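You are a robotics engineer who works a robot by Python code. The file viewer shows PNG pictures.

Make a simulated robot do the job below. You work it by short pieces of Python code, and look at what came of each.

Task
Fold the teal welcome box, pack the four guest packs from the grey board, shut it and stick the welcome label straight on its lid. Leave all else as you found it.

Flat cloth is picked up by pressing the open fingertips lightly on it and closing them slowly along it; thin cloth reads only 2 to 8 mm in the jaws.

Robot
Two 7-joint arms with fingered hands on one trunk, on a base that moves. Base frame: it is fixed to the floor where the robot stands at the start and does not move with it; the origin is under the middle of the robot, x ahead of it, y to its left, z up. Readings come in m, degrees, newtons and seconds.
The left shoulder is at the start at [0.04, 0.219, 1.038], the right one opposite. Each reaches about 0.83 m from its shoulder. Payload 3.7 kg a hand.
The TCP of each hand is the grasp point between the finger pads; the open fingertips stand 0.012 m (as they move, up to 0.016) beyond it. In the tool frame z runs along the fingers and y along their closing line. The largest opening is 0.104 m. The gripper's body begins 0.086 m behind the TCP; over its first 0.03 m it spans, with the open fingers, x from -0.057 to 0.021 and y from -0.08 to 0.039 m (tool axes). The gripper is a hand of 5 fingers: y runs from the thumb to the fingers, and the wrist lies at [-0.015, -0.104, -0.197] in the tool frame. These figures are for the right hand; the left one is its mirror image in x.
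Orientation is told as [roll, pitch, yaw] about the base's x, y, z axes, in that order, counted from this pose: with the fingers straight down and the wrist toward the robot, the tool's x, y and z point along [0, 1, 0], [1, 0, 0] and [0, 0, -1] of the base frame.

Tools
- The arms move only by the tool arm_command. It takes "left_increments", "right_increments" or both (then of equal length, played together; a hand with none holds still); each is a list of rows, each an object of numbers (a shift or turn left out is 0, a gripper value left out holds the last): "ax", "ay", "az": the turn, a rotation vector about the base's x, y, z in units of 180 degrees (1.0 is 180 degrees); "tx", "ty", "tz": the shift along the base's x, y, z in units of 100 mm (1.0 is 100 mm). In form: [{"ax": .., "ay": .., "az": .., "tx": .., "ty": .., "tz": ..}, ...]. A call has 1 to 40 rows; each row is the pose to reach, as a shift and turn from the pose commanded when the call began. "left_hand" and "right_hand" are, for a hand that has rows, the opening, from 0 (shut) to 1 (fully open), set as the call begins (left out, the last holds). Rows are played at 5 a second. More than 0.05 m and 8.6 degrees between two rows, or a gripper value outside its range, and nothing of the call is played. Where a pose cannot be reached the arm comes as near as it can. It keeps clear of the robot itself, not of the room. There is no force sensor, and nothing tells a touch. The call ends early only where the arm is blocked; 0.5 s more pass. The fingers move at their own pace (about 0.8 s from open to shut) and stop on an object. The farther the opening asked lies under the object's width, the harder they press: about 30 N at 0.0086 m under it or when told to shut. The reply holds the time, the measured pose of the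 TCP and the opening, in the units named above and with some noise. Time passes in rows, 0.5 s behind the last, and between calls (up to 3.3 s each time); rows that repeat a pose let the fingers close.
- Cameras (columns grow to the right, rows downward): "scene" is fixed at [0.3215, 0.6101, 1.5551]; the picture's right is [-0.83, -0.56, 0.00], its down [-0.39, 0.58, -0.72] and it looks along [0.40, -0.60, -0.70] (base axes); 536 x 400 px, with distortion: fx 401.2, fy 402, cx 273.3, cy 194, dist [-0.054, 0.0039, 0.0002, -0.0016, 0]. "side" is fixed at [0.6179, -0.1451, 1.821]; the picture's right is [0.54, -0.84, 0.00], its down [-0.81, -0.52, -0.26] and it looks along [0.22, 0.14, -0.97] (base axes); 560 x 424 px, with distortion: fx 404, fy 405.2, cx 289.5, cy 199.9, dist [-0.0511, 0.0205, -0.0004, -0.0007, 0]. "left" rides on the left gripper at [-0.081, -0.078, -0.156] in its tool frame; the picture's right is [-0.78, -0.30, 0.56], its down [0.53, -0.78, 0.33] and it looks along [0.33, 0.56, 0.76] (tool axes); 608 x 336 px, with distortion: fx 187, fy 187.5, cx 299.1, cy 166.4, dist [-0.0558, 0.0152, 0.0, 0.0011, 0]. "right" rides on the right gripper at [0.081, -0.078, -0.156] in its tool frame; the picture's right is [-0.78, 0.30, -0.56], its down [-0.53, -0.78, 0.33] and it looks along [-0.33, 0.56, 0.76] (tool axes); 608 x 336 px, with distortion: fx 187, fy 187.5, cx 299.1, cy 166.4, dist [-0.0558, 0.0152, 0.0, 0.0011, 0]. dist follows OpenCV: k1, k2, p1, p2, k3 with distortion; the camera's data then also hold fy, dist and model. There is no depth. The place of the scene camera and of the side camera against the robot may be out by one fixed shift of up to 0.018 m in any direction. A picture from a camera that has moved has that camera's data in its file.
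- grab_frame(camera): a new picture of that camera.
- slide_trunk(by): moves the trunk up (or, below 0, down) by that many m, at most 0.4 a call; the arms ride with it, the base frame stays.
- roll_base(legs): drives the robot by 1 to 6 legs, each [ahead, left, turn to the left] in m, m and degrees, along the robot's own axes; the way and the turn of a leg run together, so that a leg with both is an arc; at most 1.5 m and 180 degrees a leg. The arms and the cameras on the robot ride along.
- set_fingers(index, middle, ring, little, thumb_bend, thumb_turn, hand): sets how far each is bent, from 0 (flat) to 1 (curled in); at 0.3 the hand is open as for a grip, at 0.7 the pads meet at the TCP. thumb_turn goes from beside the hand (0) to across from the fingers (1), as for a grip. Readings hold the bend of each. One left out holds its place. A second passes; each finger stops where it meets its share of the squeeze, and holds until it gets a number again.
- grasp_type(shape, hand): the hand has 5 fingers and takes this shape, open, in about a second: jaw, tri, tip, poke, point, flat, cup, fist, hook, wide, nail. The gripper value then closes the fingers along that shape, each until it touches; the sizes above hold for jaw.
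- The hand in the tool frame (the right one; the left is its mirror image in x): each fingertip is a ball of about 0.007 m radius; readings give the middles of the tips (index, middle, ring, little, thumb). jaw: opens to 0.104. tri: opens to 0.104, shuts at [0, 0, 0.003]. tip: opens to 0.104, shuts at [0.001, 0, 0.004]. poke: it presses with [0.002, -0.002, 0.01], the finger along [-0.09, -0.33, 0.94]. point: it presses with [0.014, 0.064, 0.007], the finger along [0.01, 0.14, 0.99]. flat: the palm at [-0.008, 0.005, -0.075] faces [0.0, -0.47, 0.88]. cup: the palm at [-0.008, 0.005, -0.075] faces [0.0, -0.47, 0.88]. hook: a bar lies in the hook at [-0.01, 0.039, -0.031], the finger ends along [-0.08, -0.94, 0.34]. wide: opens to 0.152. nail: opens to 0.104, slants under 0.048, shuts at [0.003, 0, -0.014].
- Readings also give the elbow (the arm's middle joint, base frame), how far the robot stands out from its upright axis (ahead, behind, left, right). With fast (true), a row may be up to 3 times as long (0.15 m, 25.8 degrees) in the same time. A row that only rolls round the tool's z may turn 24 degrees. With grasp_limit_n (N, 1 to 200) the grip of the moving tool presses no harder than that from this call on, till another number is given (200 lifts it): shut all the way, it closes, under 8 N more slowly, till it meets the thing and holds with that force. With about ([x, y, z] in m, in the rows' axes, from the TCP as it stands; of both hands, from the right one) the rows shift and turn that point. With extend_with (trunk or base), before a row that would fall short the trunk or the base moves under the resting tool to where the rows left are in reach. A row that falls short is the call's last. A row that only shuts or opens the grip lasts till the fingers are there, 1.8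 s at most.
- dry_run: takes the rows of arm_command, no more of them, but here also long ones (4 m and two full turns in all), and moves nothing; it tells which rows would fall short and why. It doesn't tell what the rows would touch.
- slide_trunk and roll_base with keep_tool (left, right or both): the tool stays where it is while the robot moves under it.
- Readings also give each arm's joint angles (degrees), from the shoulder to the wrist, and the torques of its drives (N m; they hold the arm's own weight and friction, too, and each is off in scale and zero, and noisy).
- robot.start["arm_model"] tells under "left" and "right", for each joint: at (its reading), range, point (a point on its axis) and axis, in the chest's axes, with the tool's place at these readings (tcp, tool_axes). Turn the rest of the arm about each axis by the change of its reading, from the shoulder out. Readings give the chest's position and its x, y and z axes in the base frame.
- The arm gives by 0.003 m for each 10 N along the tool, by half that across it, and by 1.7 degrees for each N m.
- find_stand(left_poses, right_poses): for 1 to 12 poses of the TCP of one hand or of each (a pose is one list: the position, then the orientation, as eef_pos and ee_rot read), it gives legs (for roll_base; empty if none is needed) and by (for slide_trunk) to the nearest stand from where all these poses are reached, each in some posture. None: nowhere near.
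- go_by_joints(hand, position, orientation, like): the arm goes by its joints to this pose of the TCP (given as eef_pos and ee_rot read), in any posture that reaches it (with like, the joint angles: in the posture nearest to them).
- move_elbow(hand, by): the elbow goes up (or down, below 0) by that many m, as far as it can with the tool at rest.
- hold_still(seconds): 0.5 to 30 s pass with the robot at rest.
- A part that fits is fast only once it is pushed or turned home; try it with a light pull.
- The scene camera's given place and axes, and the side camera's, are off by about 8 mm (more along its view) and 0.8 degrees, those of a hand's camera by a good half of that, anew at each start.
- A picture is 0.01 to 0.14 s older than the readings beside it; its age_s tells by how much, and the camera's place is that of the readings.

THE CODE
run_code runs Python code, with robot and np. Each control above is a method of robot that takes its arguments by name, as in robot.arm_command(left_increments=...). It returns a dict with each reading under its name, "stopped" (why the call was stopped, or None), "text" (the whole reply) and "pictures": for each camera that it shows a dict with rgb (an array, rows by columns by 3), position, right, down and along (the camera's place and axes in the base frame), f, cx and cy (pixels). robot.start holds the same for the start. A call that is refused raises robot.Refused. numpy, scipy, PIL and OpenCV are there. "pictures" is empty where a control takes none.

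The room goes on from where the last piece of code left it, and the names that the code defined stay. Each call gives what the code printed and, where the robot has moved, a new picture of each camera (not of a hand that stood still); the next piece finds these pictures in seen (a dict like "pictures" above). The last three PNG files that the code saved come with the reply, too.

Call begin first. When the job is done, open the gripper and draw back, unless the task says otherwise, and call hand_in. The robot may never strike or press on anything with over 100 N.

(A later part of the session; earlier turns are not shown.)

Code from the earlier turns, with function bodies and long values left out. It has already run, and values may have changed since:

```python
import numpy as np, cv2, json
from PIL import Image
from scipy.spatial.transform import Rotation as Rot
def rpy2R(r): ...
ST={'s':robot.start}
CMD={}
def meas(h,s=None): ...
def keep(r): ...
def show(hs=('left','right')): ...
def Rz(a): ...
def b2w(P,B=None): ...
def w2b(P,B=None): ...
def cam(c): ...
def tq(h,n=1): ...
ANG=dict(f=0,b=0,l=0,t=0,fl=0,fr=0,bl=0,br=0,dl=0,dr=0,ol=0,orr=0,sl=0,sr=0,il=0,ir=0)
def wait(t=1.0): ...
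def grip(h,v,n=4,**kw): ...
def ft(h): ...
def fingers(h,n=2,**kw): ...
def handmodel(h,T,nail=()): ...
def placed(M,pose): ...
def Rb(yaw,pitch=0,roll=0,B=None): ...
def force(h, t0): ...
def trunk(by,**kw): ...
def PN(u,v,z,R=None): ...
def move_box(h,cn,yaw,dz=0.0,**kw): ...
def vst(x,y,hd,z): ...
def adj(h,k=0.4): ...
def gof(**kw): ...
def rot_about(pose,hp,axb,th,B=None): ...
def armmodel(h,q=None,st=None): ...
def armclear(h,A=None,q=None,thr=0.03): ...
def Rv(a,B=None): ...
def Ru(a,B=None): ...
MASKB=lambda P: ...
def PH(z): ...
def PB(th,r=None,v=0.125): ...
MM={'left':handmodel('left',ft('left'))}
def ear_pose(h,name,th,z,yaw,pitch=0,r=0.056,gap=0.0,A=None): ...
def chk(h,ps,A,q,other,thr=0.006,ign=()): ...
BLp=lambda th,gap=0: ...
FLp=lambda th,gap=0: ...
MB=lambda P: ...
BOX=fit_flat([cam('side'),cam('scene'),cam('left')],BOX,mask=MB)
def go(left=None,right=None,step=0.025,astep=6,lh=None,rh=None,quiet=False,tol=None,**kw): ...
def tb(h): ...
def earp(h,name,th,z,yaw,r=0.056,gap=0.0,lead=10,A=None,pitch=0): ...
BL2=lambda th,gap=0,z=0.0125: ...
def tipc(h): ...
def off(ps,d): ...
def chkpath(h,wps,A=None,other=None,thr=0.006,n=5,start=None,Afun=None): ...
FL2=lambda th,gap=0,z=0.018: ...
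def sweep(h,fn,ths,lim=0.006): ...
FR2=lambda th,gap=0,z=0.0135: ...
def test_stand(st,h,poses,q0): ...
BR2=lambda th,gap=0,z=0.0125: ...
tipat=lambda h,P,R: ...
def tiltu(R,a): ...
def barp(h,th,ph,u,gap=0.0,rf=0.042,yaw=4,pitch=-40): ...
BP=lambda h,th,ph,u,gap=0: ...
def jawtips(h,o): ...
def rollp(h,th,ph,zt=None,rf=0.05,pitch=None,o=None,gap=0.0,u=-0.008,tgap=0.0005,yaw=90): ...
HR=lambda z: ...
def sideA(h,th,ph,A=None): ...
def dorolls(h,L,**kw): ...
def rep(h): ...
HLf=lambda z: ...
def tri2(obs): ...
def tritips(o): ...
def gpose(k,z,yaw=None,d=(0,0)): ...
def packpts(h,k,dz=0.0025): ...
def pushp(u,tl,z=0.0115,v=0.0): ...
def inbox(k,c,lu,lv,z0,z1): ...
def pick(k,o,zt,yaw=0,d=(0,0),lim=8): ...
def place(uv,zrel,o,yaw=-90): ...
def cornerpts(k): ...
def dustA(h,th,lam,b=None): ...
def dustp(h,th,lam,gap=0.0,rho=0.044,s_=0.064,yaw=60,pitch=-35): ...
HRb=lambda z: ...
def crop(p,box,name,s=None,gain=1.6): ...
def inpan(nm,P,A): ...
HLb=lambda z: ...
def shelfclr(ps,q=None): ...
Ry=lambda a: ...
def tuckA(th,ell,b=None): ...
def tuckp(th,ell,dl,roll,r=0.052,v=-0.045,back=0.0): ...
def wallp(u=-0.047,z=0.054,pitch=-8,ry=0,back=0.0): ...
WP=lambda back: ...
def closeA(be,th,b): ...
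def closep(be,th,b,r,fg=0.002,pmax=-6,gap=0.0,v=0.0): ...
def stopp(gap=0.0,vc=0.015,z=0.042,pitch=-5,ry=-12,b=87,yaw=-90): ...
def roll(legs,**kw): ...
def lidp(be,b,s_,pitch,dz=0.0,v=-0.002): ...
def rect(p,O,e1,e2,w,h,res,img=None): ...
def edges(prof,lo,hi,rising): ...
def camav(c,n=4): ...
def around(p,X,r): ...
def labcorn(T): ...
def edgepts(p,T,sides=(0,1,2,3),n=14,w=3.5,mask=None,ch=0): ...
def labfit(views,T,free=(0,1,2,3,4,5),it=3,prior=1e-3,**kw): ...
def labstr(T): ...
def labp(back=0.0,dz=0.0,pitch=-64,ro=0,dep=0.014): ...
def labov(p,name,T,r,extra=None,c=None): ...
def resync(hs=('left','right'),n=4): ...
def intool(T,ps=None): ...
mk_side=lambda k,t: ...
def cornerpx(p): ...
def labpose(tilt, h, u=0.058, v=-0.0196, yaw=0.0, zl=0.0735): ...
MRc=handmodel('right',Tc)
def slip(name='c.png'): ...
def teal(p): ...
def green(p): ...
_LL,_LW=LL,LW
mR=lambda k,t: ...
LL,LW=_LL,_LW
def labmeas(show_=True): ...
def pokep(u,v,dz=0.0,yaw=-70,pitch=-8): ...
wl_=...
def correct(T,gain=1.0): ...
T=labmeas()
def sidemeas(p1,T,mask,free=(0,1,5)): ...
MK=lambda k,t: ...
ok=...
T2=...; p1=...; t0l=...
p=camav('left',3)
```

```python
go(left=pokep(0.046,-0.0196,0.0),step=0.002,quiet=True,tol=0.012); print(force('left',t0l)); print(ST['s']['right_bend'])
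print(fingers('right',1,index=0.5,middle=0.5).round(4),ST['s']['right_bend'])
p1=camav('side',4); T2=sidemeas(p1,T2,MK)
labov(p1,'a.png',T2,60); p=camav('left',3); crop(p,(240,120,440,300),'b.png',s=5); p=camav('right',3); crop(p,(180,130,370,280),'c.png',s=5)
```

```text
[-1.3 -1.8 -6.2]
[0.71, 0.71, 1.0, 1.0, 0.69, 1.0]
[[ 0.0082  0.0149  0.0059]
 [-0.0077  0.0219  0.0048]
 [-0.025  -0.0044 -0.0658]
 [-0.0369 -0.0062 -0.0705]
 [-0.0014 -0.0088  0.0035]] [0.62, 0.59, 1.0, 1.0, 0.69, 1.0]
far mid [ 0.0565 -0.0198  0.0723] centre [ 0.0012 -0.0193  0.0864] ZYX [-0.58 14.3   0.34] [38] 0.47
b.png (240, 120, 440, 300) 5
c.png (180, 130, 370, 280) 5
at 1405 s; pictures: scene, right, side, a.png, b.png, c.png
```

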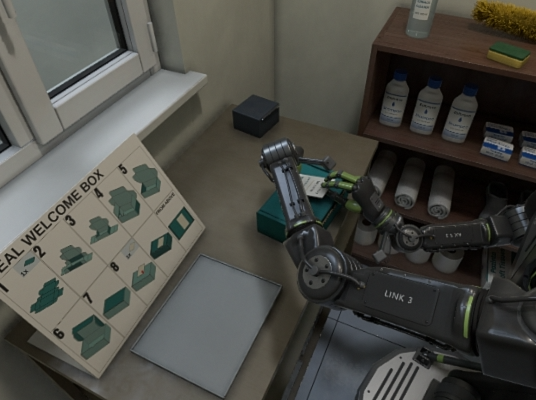

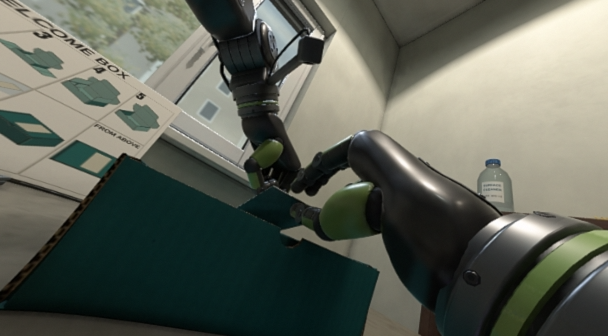

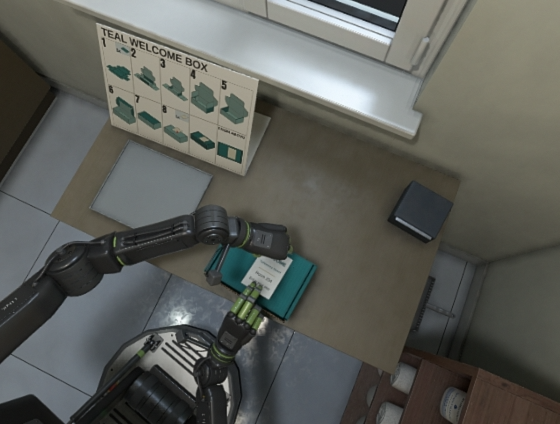

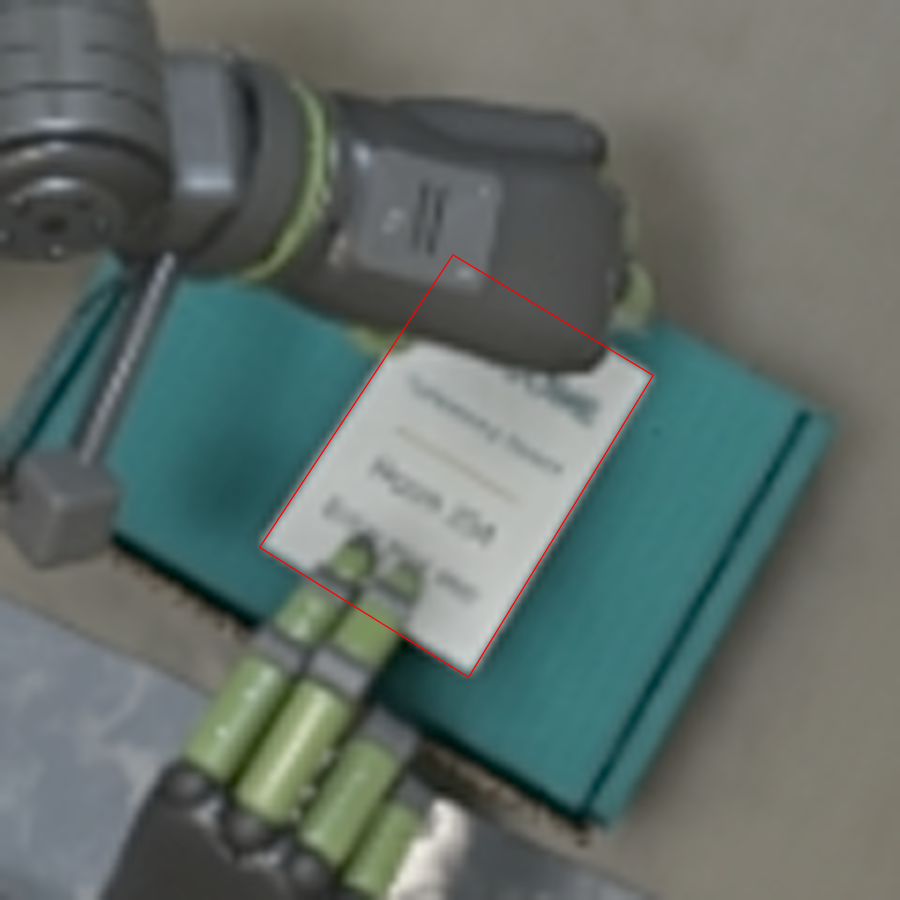

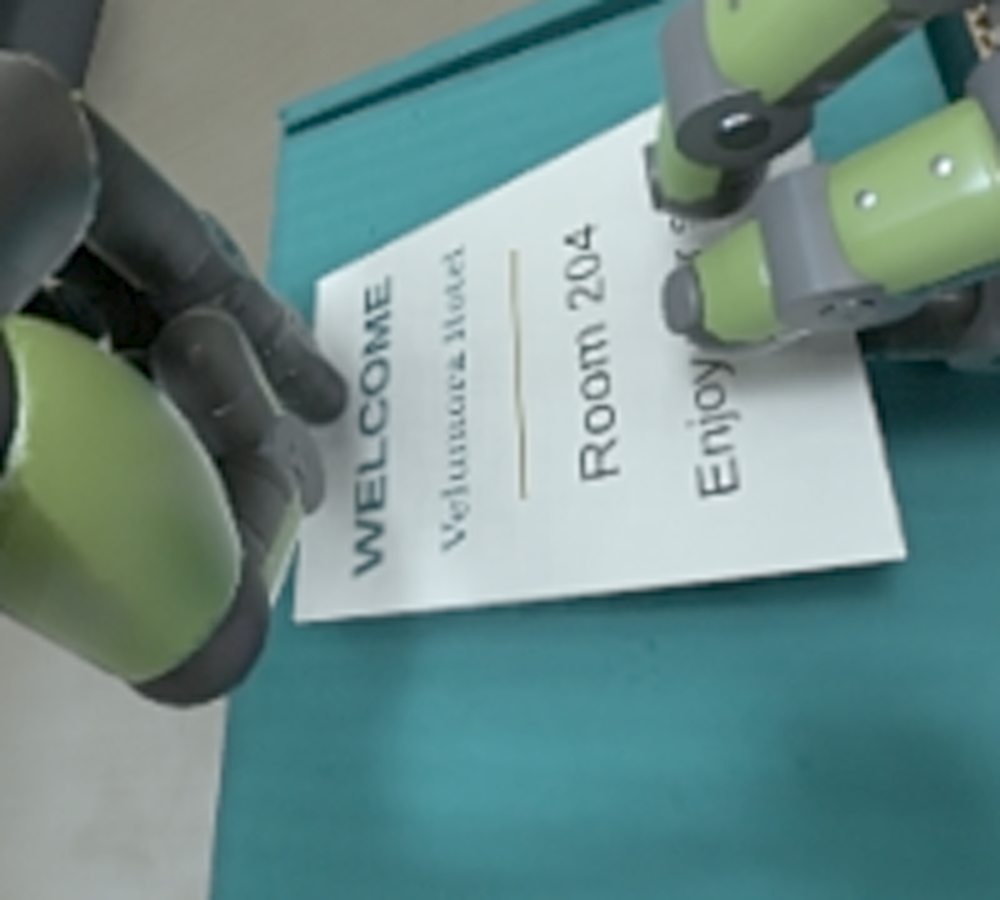

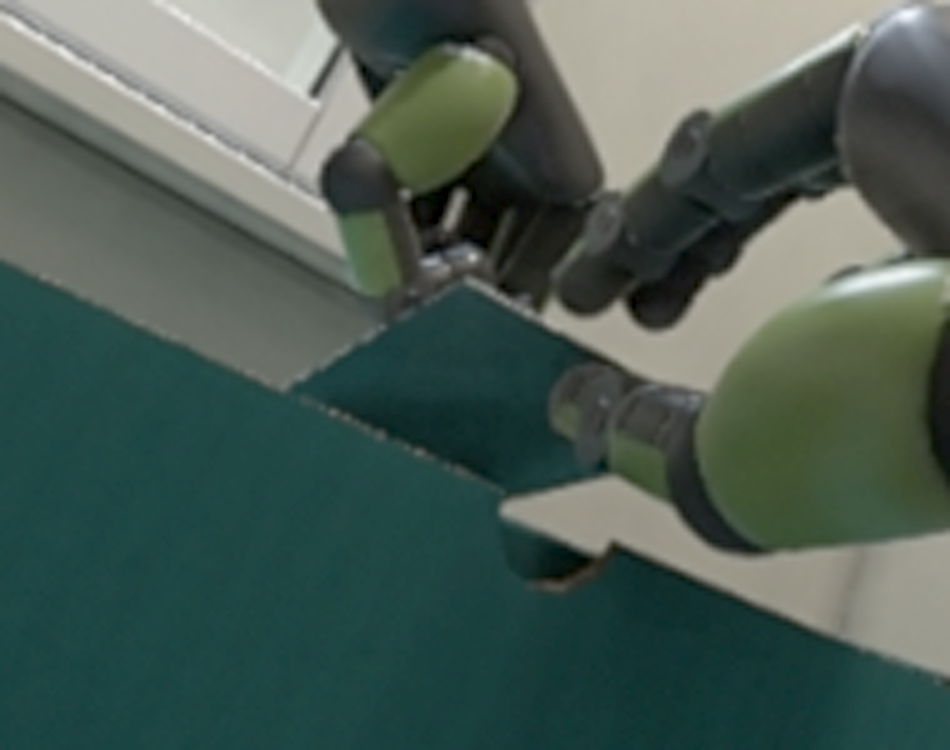

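```python
G1=CMD['right']
go(right=[off(G1,[-0.012,0,0]),off(G1,[-0.026,0,0.002])],step=0.003,quiet=True); wait(1.0)
print(force('left',t0l),tb('left')[0].round(4))
Tflat=(b2w([0.0,-0.0196,0.0712]),Rz(BOX['yaw'])@Ry(-1.5))
p1=camav('side',4); T2=sidemeas(p1,Tflat,lambda k,t:(k==2 and t>0.25) or (k==3 and t<0.6))
labov(p1,'a.png',T2,60); p=camav('left',3); crop(p,(240,120,440,300),'b.png',s=5); p=camav('right',3); crop(p,(180,130,370,280),'c.png',s=5)
```

```text
[-0.5 -0.5  0.2] [ 0.0455 -0.0206  0.0794]
far mid [ 0.054  -0.0185  0.0727] centre [-0.003  -0.0179  0.0712] ZYX [-0.67 -1.5   0.  ] [60] 0.23
b.png (240, 120, 440, 300) 5
c.png (180, 130, 370, 280) 5
at 1408 s; pictures: scene, right, left, side, a.png, b.png, c.png
```

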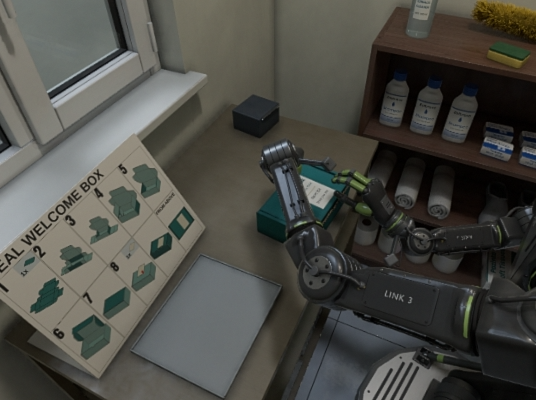

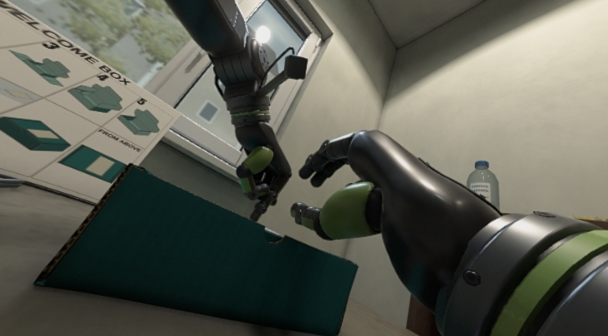

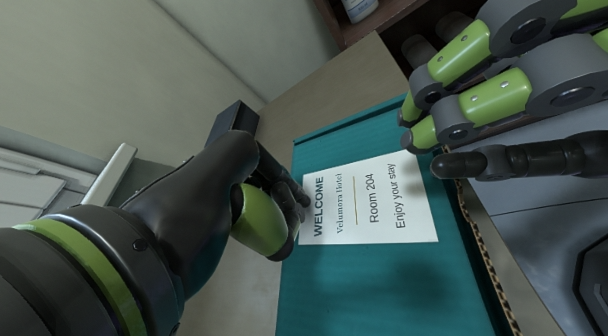

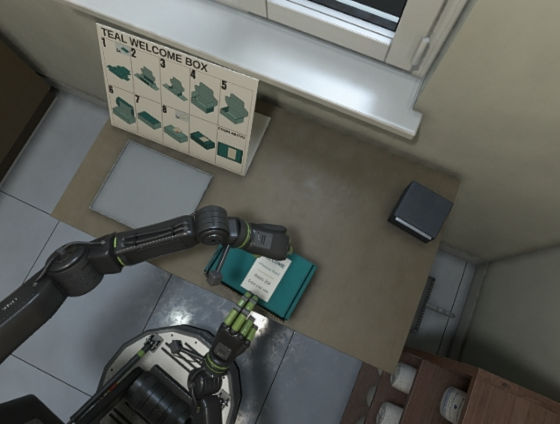

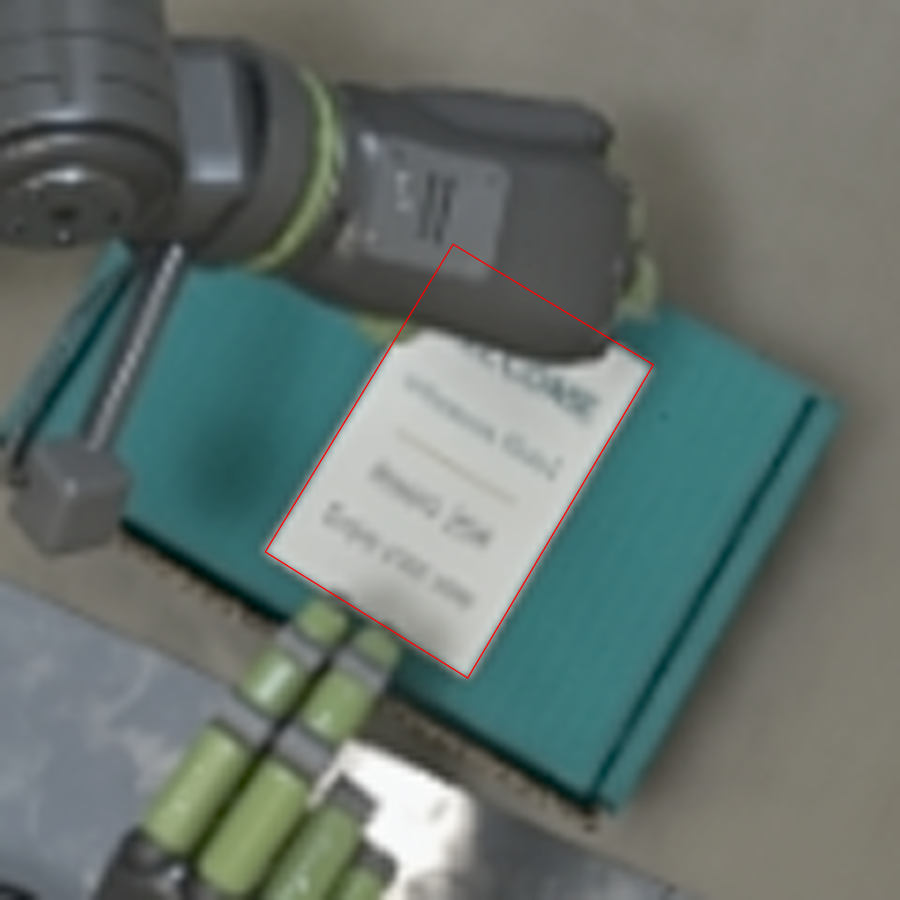

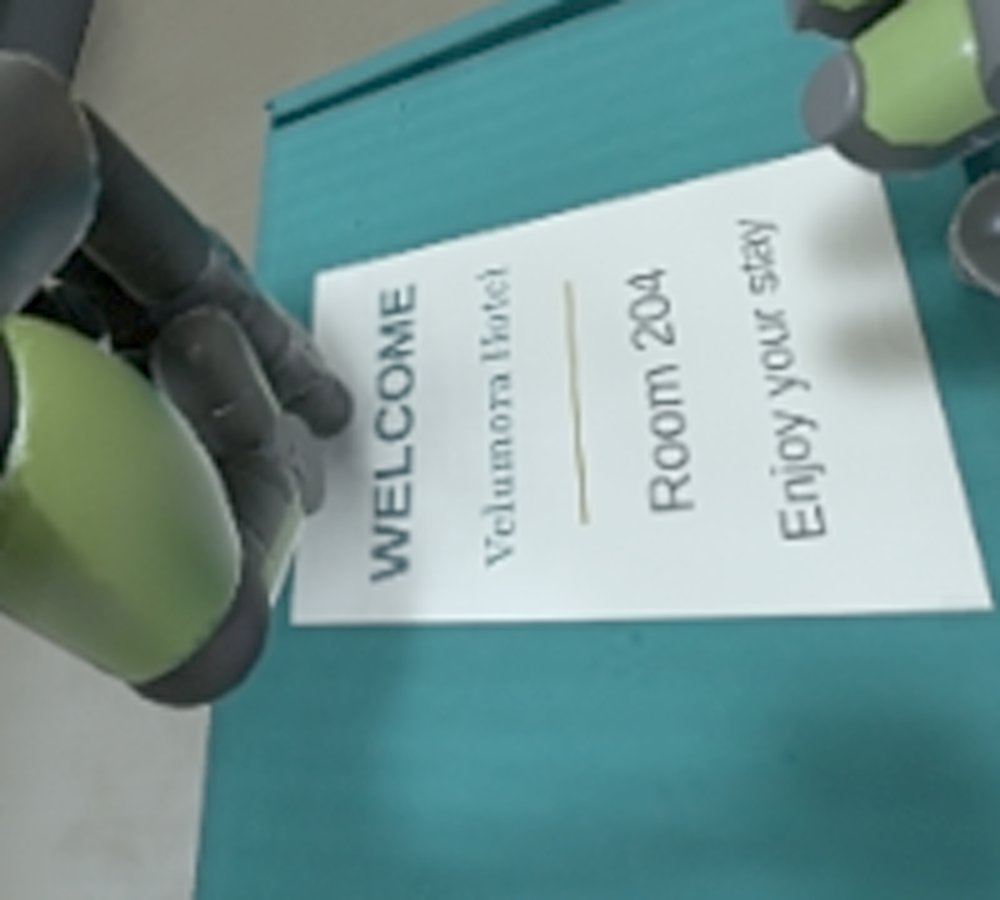

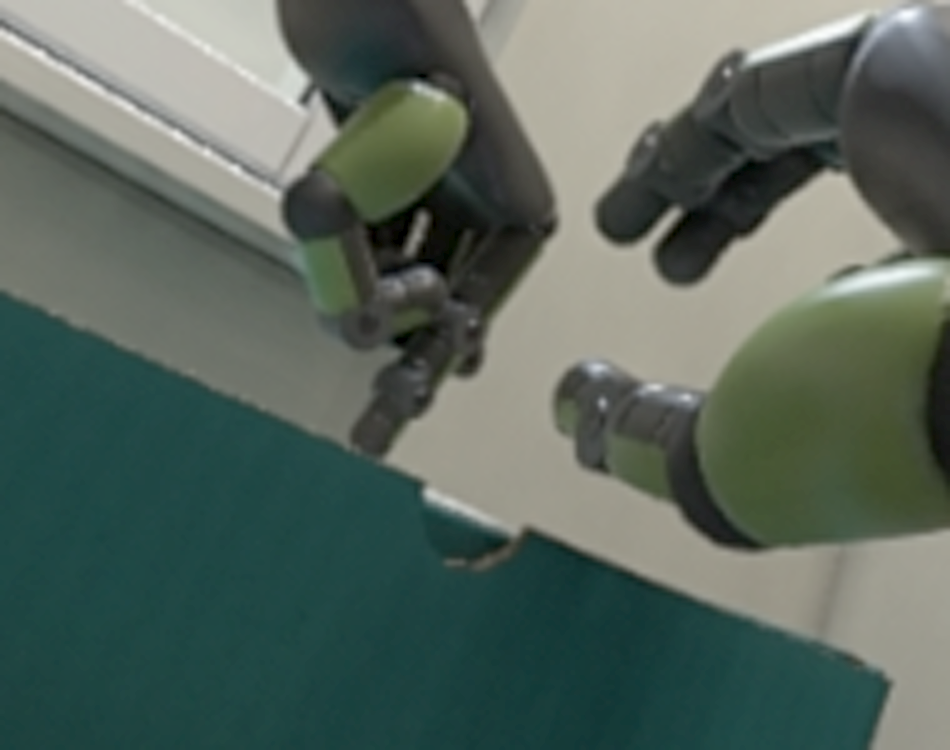

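```python
go(left=[pokep(0.046,-0.0196,0.012),pokep(0.05,0.0,0.05),(b2w([0.05,0.22,0.16]),Rb(-70,-10)),(np.array([0.68,0.30,0.93]),rpy2R([0,-15,-60]))],step=0.02,quiet=True)
MM['right']=handmodel('right',ft('right'))
wr_=[off(G1,[-0.04,-0.03,0.04]),(b2w([-0.04,-0.19,0.18]),Rb(5,-60))]
chkpath('right',wr_,thr=0.02)
```

```text
0 [-2, 23, -37, 111, -107, -43, 117] {} ik 0.0 0.247
1 [9, 55, -28, 116, -49, -25, 99] {} ik 0.0 0.098
at 1413 s; pictures: scene, left, side
```

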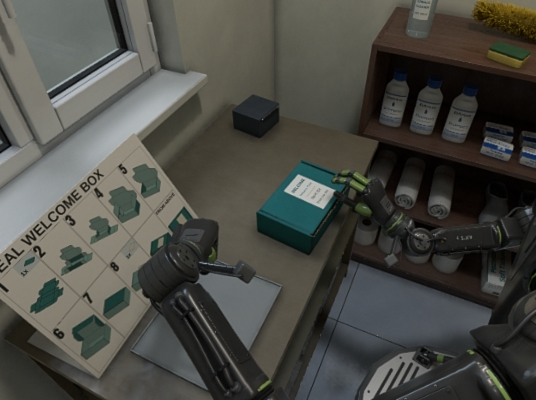

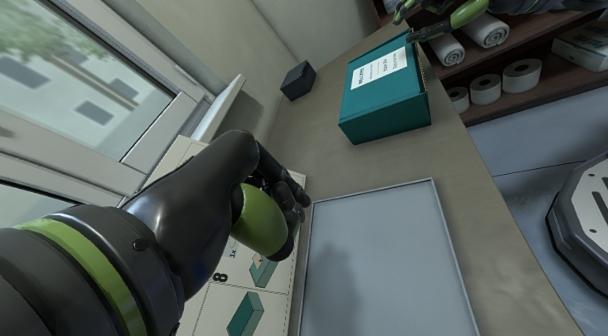

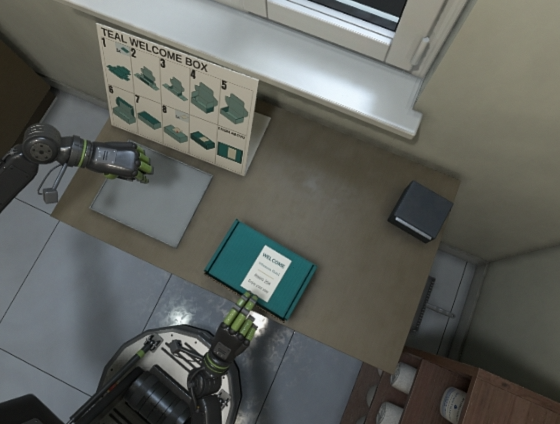

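```python
go(right=[wr_[0],(b2w([-0.07,-0.17,0.17]),Rb(3,-62))],step=0.02)
def final_meas():
    global LL,LW
    p1=camav('side',6); p2=camav('scene',6)
    LL,LW=0.146,0.2055
    Tl0=(b2w([0.0,0,0.0705]),Rz(BOX['yaw'])@Ry(-1.5))
    V1=[(green(p1),dict(sides=(0,1,3),w=2.0,n=24)),(teal(p1),dict(sides=(2,),w=3,n=24,mask=lambda k,t:0.15<t<0.65))]
    V2=[(green(p2),dict(sides=(0,1),w=2.0,n=20)),(teal(p2),dict(sides=(2,),w=3,n=20,mask=lambda k,t:0.15<t<0.65))]
    Tl,n,e=labfit(V1,Tl0,free=(0,1,5)); print('lid side',labstr(Tl),n,e)
    Tlb,n,e=labfit(V1+V2,Tl0,free=(0,1,2,4,5)); print('lid both',labstr(Tlb),n,e)
    LL,LW=_LL,_LW
    T0=(b2w([-0.002,-0.018,0.0712]),Rz(BOX['yaw'])@Ry(-1.5))
    Ta,n,e=labfit([(p1,dict(n=24,w=3))],T0,free=(0,1,5)); print('label side',labstr(Ta),n,e)
    Tb,n,e=labfit([(p1,dict(n=24,w=3)),(p2,dict(n=24,w=2.5))],T0); print('label both',labstr(Tb),n,e)
    for a,b in ((Tl,Ta),(Tlb,Tb)):
        print('label in lid frame mm',((a[1].T@(b[0]-a[0]))*1000).round(1),'deg',Rot.from_matrix(a[1].T@b[1]).as_euler('ZYX',degrees=True).round(2))
    im=rect(p1,Tl[0]+Tl[1]@[0.095,0.135,0],Tl[1]@[0,-1,0],Tl[1]@[-1,0,0],0.27,0.19,0.00025); Image.fromarray(np.clip(im*1.3,0,255).astype(np.uint8)).save('a.png')
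    labov(p2,'b.png',Tb,60)
    return Tl,Ta
Tl,Ta=final_meas()
```

```text
right [ 0.5999 -0.2061  0.9346] [  0.5 -62.    5.4] err mm [-0.2 -2.9  0.2] deg [0.2 0.  0. ] open 0.027 
   q [-1.8, 46.7, -19.8, 121.5, -53.3, -25.6, 92.6] elbow [0.124, -0.3838, 0.9149] gap 0.132
lid side (array([ 0.6621, -0.0306,  0.8349]), array([ 3.14, -1.5 ,  0.  ])) [72, 8] 0.36
lid both (array([ 0.662 , -0.0305,  0.8346]), array([ 3.09, -0.27,  0.06])) [72, 8, 40, 7] 0.31
label side (array([ 0.659 , -0.048 ,  0.8356]), array([ 2.2, -1.5,  0. ])) [96] 0.11
label both (array([ 0.6592, -0.0479,  0.8346]), array([ 2.05, -0.95, -0.29])) [96, 96] 0.1
label in lid frame mm [ -4.  -17.3   0.8] deg [-0.94 -0.   -0.02]
label in lid frame mm [ -3.8 -17.2  -0. ] deg [-1.04 -0.68 -0.36]
at 1416 s; pictures: scene, right, side, a.png, b.png
```

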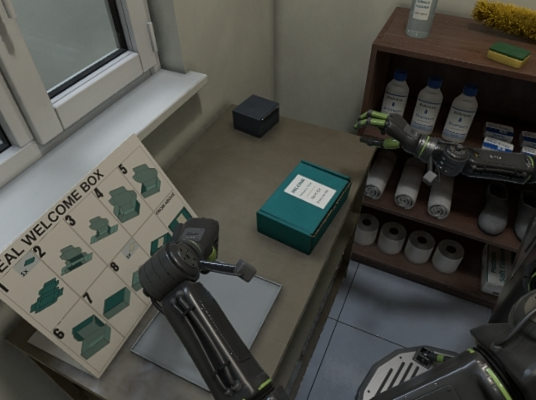

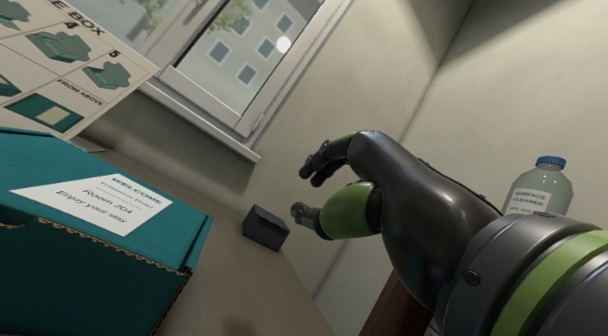

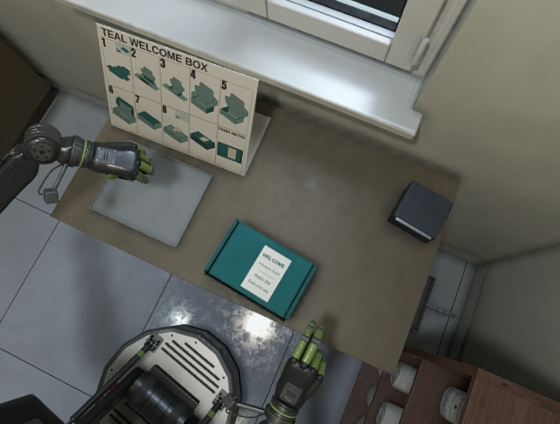

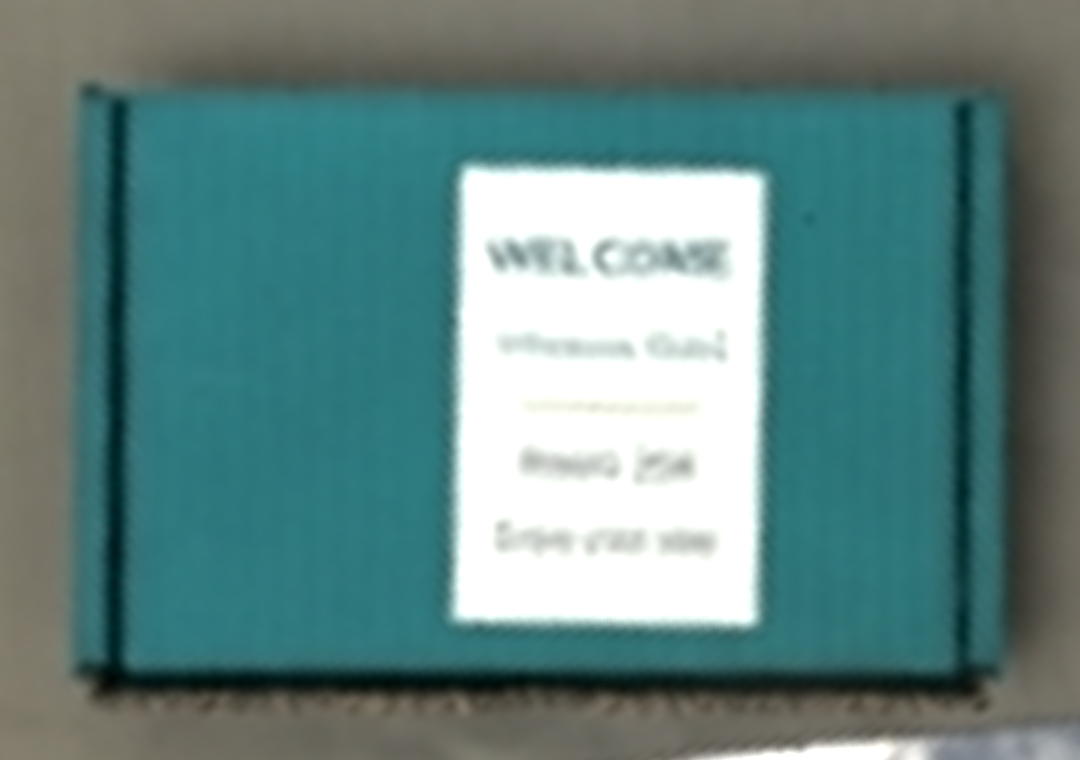

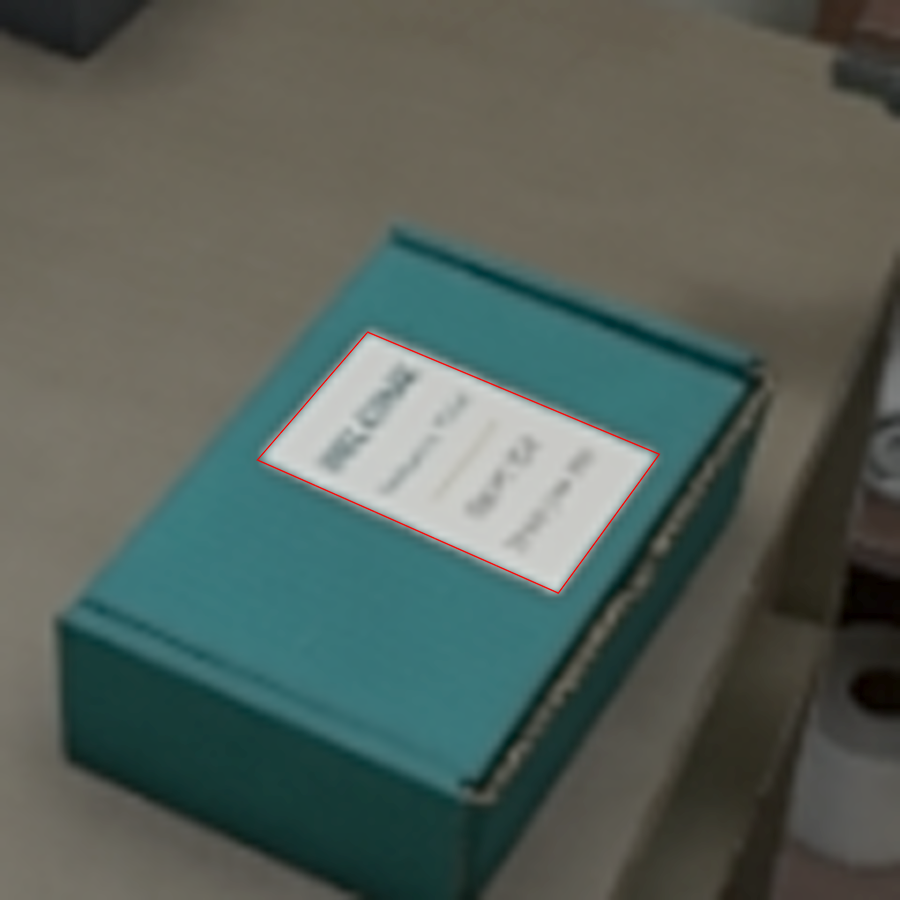

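```python
BOX['c']=Tl[0][:2].copy(); BOX['yaw']=3.05
keep(robot.grasp_type(shape='poke',hand='right')); grip('right',0.0,n=1,grasp_limit_n=200); TPR=ft('right').copy(); MM['right']=handmodel('right',TPR); print(TPR.round(4),ST['s']['right_bend'])
def pokeR(u,v,dz=0.0,yaw=35,pitch=-8):
    R=Rb(yaw,pitch); zl=0.072+(u-0.073)*0.03; return (b2w([u,v,zl+0.007+dz])-R@TPR[0],R)
wl_=[(b2w([0.03,0.20,0.15]),Rb(-70,-10)),pokep(0.0,0.05,0.04),pokep(0.0,0.05,0.008)]
chkpath('left',wl_,other=placed(MM['right'],CMD['right']),thr=0.012)
wr_=[(b2w([-0.04,-0.12,0.15]),Rb(20,-35)),pokeR(-0.004,-0.017,0.04),pokeR(-0.004,-0.017,0.008)]
chkpath('right',wr_,other=placed(MM['left'],pokep(0,0.05,0)),thr=0.012)
```

```text
[[ 0.0026  0.0002  0.0025]
 [-0.0084 -0.0039 -0.0464]
 [-0.0249 -0.0063 -0.0545]
 [-0.0375 -0.0078 -0.0618]
 [ 0.0057 -0.0033 -0.0411]] [0.71, 0.93, 0.95, 0.96, 1.0, 1.0]
0 [58, 37, -45, 82, 86, -68, -34] {} ik 0.0 
1 [60, 20, -55, 81, 70, -63, -17] {} ik 0.0 
2 [57, 20, -56, 79, 69, -60, -20] {'idxT:l': 8.3} ik 0.0 
0 [48, 63, -63, 116, 16, -27, 57] {} ik 0.0 0.059
1 [75, 39, -82, 94, 66, -46, 18] {'HAND idx1:palm': 14.6} ik 0.0 0.116
2 [72, 38, -83, 92, 63, -42, 18] {'HAND idx1:palm': 12.6, 'idxT:l': 8.4, 'HAND palm:palm': 11.4} ik 0.0 0.119
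at 1418 s; pictures: scene, right, side
```

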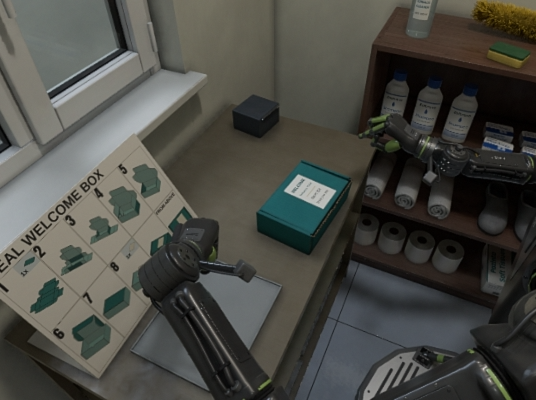

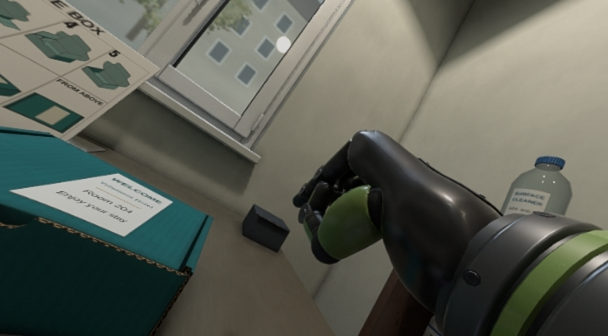

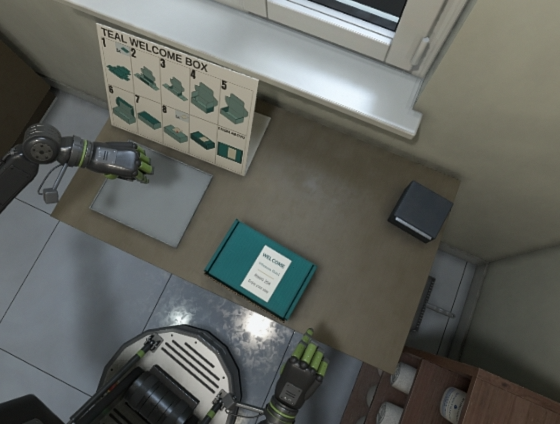

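```python
print(BOX,ANG)
show()
```

```text
{'c': array([ 0.6621, -0.0306]), 'yaw': 3.05, 'z': 0.7644} {'f': 85, 'b': 90, 'l': 92, 't': 88, 'fl': 90, 'fr': 90, 'bl': 90, 'br': 90, 'dl': 88, 'dr': 87.5, 'ol': 89, 'orr': 89, 'sl': 90, 'sr': 90, 'il': 91, 'ir': 91}
left [0.6803 0.2995 0.9308] [  0.3 -14.9 -60.3] err mm [ 0.3 -0.5  0.8] deg [ 0.2 -0.2 -0.2] open 0.0 
   q [50.4, 52.3, -34.9, 82.0, 97.6, -67.0, -44.1] elbow [0.3382, 0.5113, 1.0192] 
right [ 0.5998 -0.2058  0.9344] [  0.4 -62.    5.3] err mm [-0.3 -2.6  0. ] deg [ 0.2  0.  -0.1] open 0.0001 
   q [-1.8, 46.6, -19.8, 121.5, -53.5, -25.7, 92.6] elbow [0.1233, -0.3824, 0.9145] gap 0.134
at 1418 s; pictures: none, as the robot has not moved
```

```python
Tl,Ta=final_meas()
p=cam('scene'); Image.fromarray(p['rgb']).resize((1072,800),Image.LANCZOS).save('c.png')
```

```text
lid side (array([ 0.6621, -0.0306,  0.8349]), array([ 3.16, -1.5 ,  0.  ])) [72, 8] 0.36
lid both (array([ 0.662 , -0.0305,  0.8347]), array([ 3.09, -0.26,  0.07])) [72, 8, 40, 7] 0.31
label side (array([ 0.659 , -0.048 ,  0.8356]), array([ 2.2, -1.5,  0. ])) [96] 0.11
label both (array([ 0.6592, -0.0479,  0.8346]), array([ 2.05, -0.95, -0.31])) [96, 96] 0.1
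label in lid frame mm [ -4.  -17.3   0.8] deg [-0.96 -0.   -0.03]
label in lid frame mm [ -3.8 -17.2  -0. ] deg [-1.04 -0.7  -0.38]
at 1418 s; pictures: a.png, b.png, c.png
```

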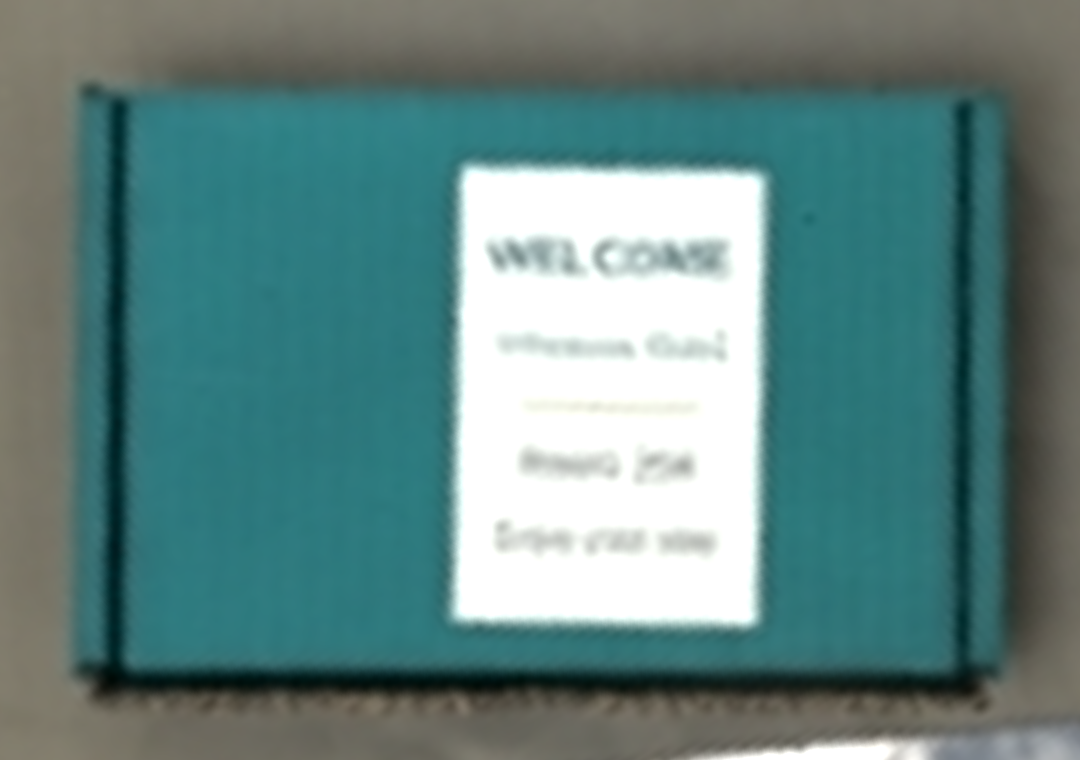

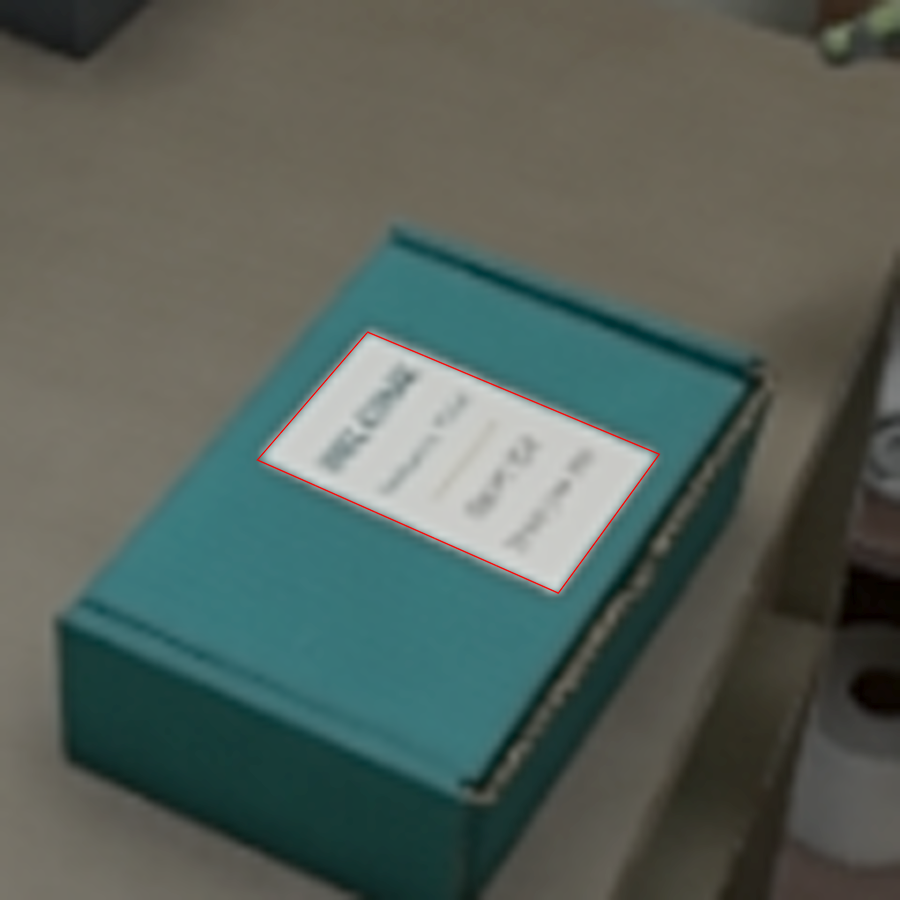

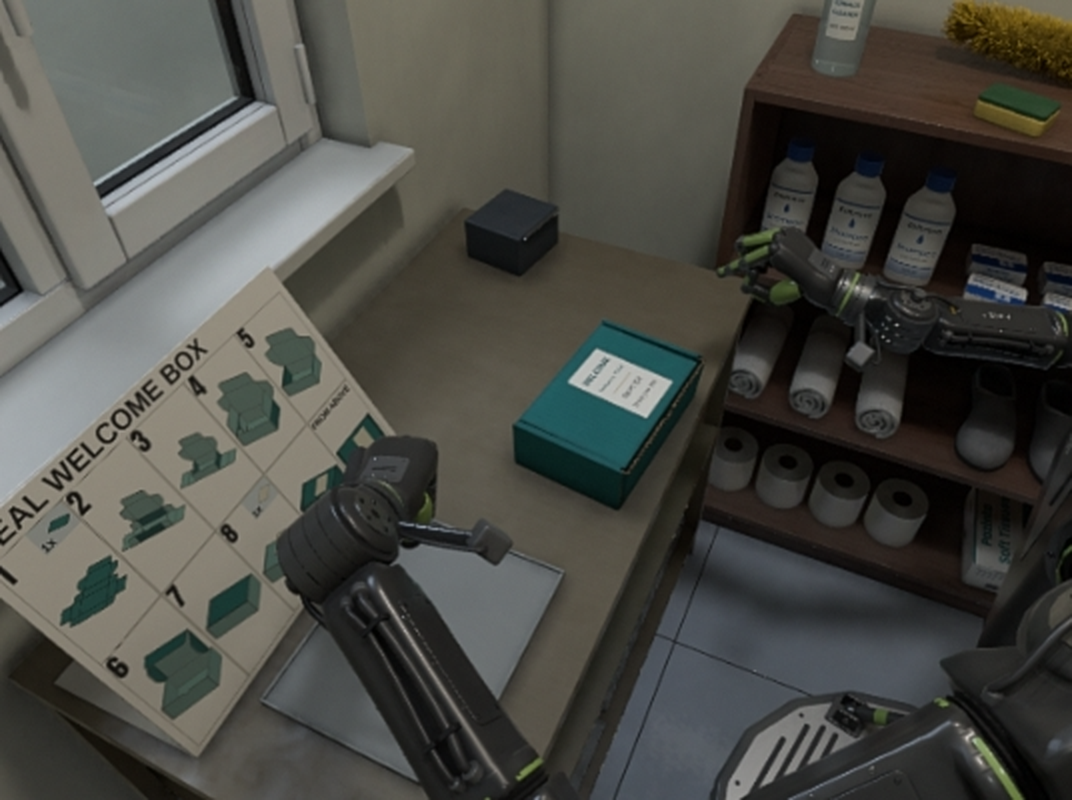

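```python
wps=[(b2w([0.03,0.20,0.15]),Rb(-70,-10)),pokep(-0.004,-0.017,0.04),pokep(-0.004,-0.017,0.0),pokep(-0.004,-0.017,-0.012)]
chkpath('left',wps,other=CMD['right'],thr=0.03)
print(CMD['right'])
```

```text
Traceback (most recent call last):
  File "code240", line 2, in <module>
    chkpath('left',wps,other=CMD['right'],thr=0.03)
    ~~~~~~~^^^^^^^^^^^^^^^^^^^^^^^^^^^^^^^^^^^^^^^^
  File "code91", line 11, in chkpath
    q,c_,e=chk(h,ps,A,q,other,thr=thr); em=max(em,e[0])
           ~~~^^^^^^^^^^^^^^^^^^^^^^^^
  File "code75", line 9, in chk
    q=ik(h,*ps,q); c=clear(placed(MM[h],ps),A,other,thr=thr); c.update(clear(armmodel(h,q[0]),A,other,thr=0.02))
                     ~~~~~^^^^^^^^^^^^^^^^^^^^^^^^^^^^^^^^^^
  File "code32", line 60, in clear
    S2,n2=other; D_=np.linalg.norm(S[:,None,:3]-S2[None,:,:3],axis=-1)-S2[None,:,3]-S[:,3:]; i,j=np.unravel_index(D_.argmin(),D_.shape)
                                                ~~^^^^^^^^^^^
IndexError: too many indices for array: array is 1-dimensional, but 2 were indexed
at 1418 s; pictures: none, as the robot has not moved
```

```python
chkpath('left',wps,other=placed(MM['right'],CMD['right']),thr=0.03)
```

```text
0 [58, 37, -45, 82, 86, -68, -34] {} ik 0.0 
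1 [62, 11, -58, 74, 65, -61, -14] {} ik 0.0 
2 [59, 10, -59, 71, 64, -57, -17] {'idxT:l': 0.4, 'idx2:l': 10.1, 'mid1:l': 28.1, 'mid2:l': 28.1, 'th2:l': 29.0, 'thT:l': 29.0} ik 0.0 
3 [58, 10, -59, 70, 64, -56, -18] {'idx2:l': -1.9, 'idxT:l': -6.8, 'mid1:l': 16.1, 'mid2:l': 16.1, 'th2:l': 17.0, 'thT:l': 17.0, 'idx1:l': 22.5, 'midT:l': 21.8, 'rng1:l': 21.2, 'rng2:l': 21.2, 'rngT:l': 29.1} ik 0.0
at 1418 s; pictures: none, as the robot has not moved
```

```python
go(left=wps[:2],quiet=True)
go(left=pokep(-0.004,-0.017,0.008),step=0.01,quiet=True)
wait(0.5); t0=tq('left')
for dz in (0.003,0.0,-0.003,-0.006,-0.009):
    go(left=[pokep(-0.004,-0.017,dz)]*2,step=0.004,quiet=True,tol=0.015)
    m=meas('left'); print(dz,'err',((m[0]-CMD['left'][0])*1000).round(1),'F',force('left',t0),'tip',w2b(np.array(ST['s']['left_fingertips'][0])).round(4) if 'left_fingertips' in ST['s'] else '')
print([k for k in ST['s'] if 'left' in k])
p=cam('scene'); labov(p,'a.png',Ta,60)
```

```text
0.003 err [-0.3 -2.1 -2. ] F [ 0.3 -1.1 -0.7] tip [-0.6613  0.0661 -0.7616]
0.0 err [ 0.2 -2.9  0.9] F [ 0.  -0.4 -0.3] tip [-0.6612  0.0645 -0.761 ]
-0.003 err [ 0.1 -3.1  3.6] F [-1.2  1.1 -4.1] tip [-0.6627  0.0657 -0.7609]
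-0.006 err [ 0.3 -4.1  6.1] F [ 1.1 -1.5 -8.2] tip [-0.6624  0.0636 -0.7635]
-0.009 err [ 0.5 -3.1  9. ] F [  0.2  -1.4 -12.1] tip [-0.6605  0.0652 -0.7612]
['left_eef_pos', 'left_ee_rot', 'left_opening', 'left_shape', 'left_bend', 'left_fingertips', 'left_joint angles', 'left_joint torques', 'left_elbow', "left joints allow a turn about the tool's z of", 'trunk travel left (down, up)']
at 1427 s; pictures: scene, left, side, a.png
```

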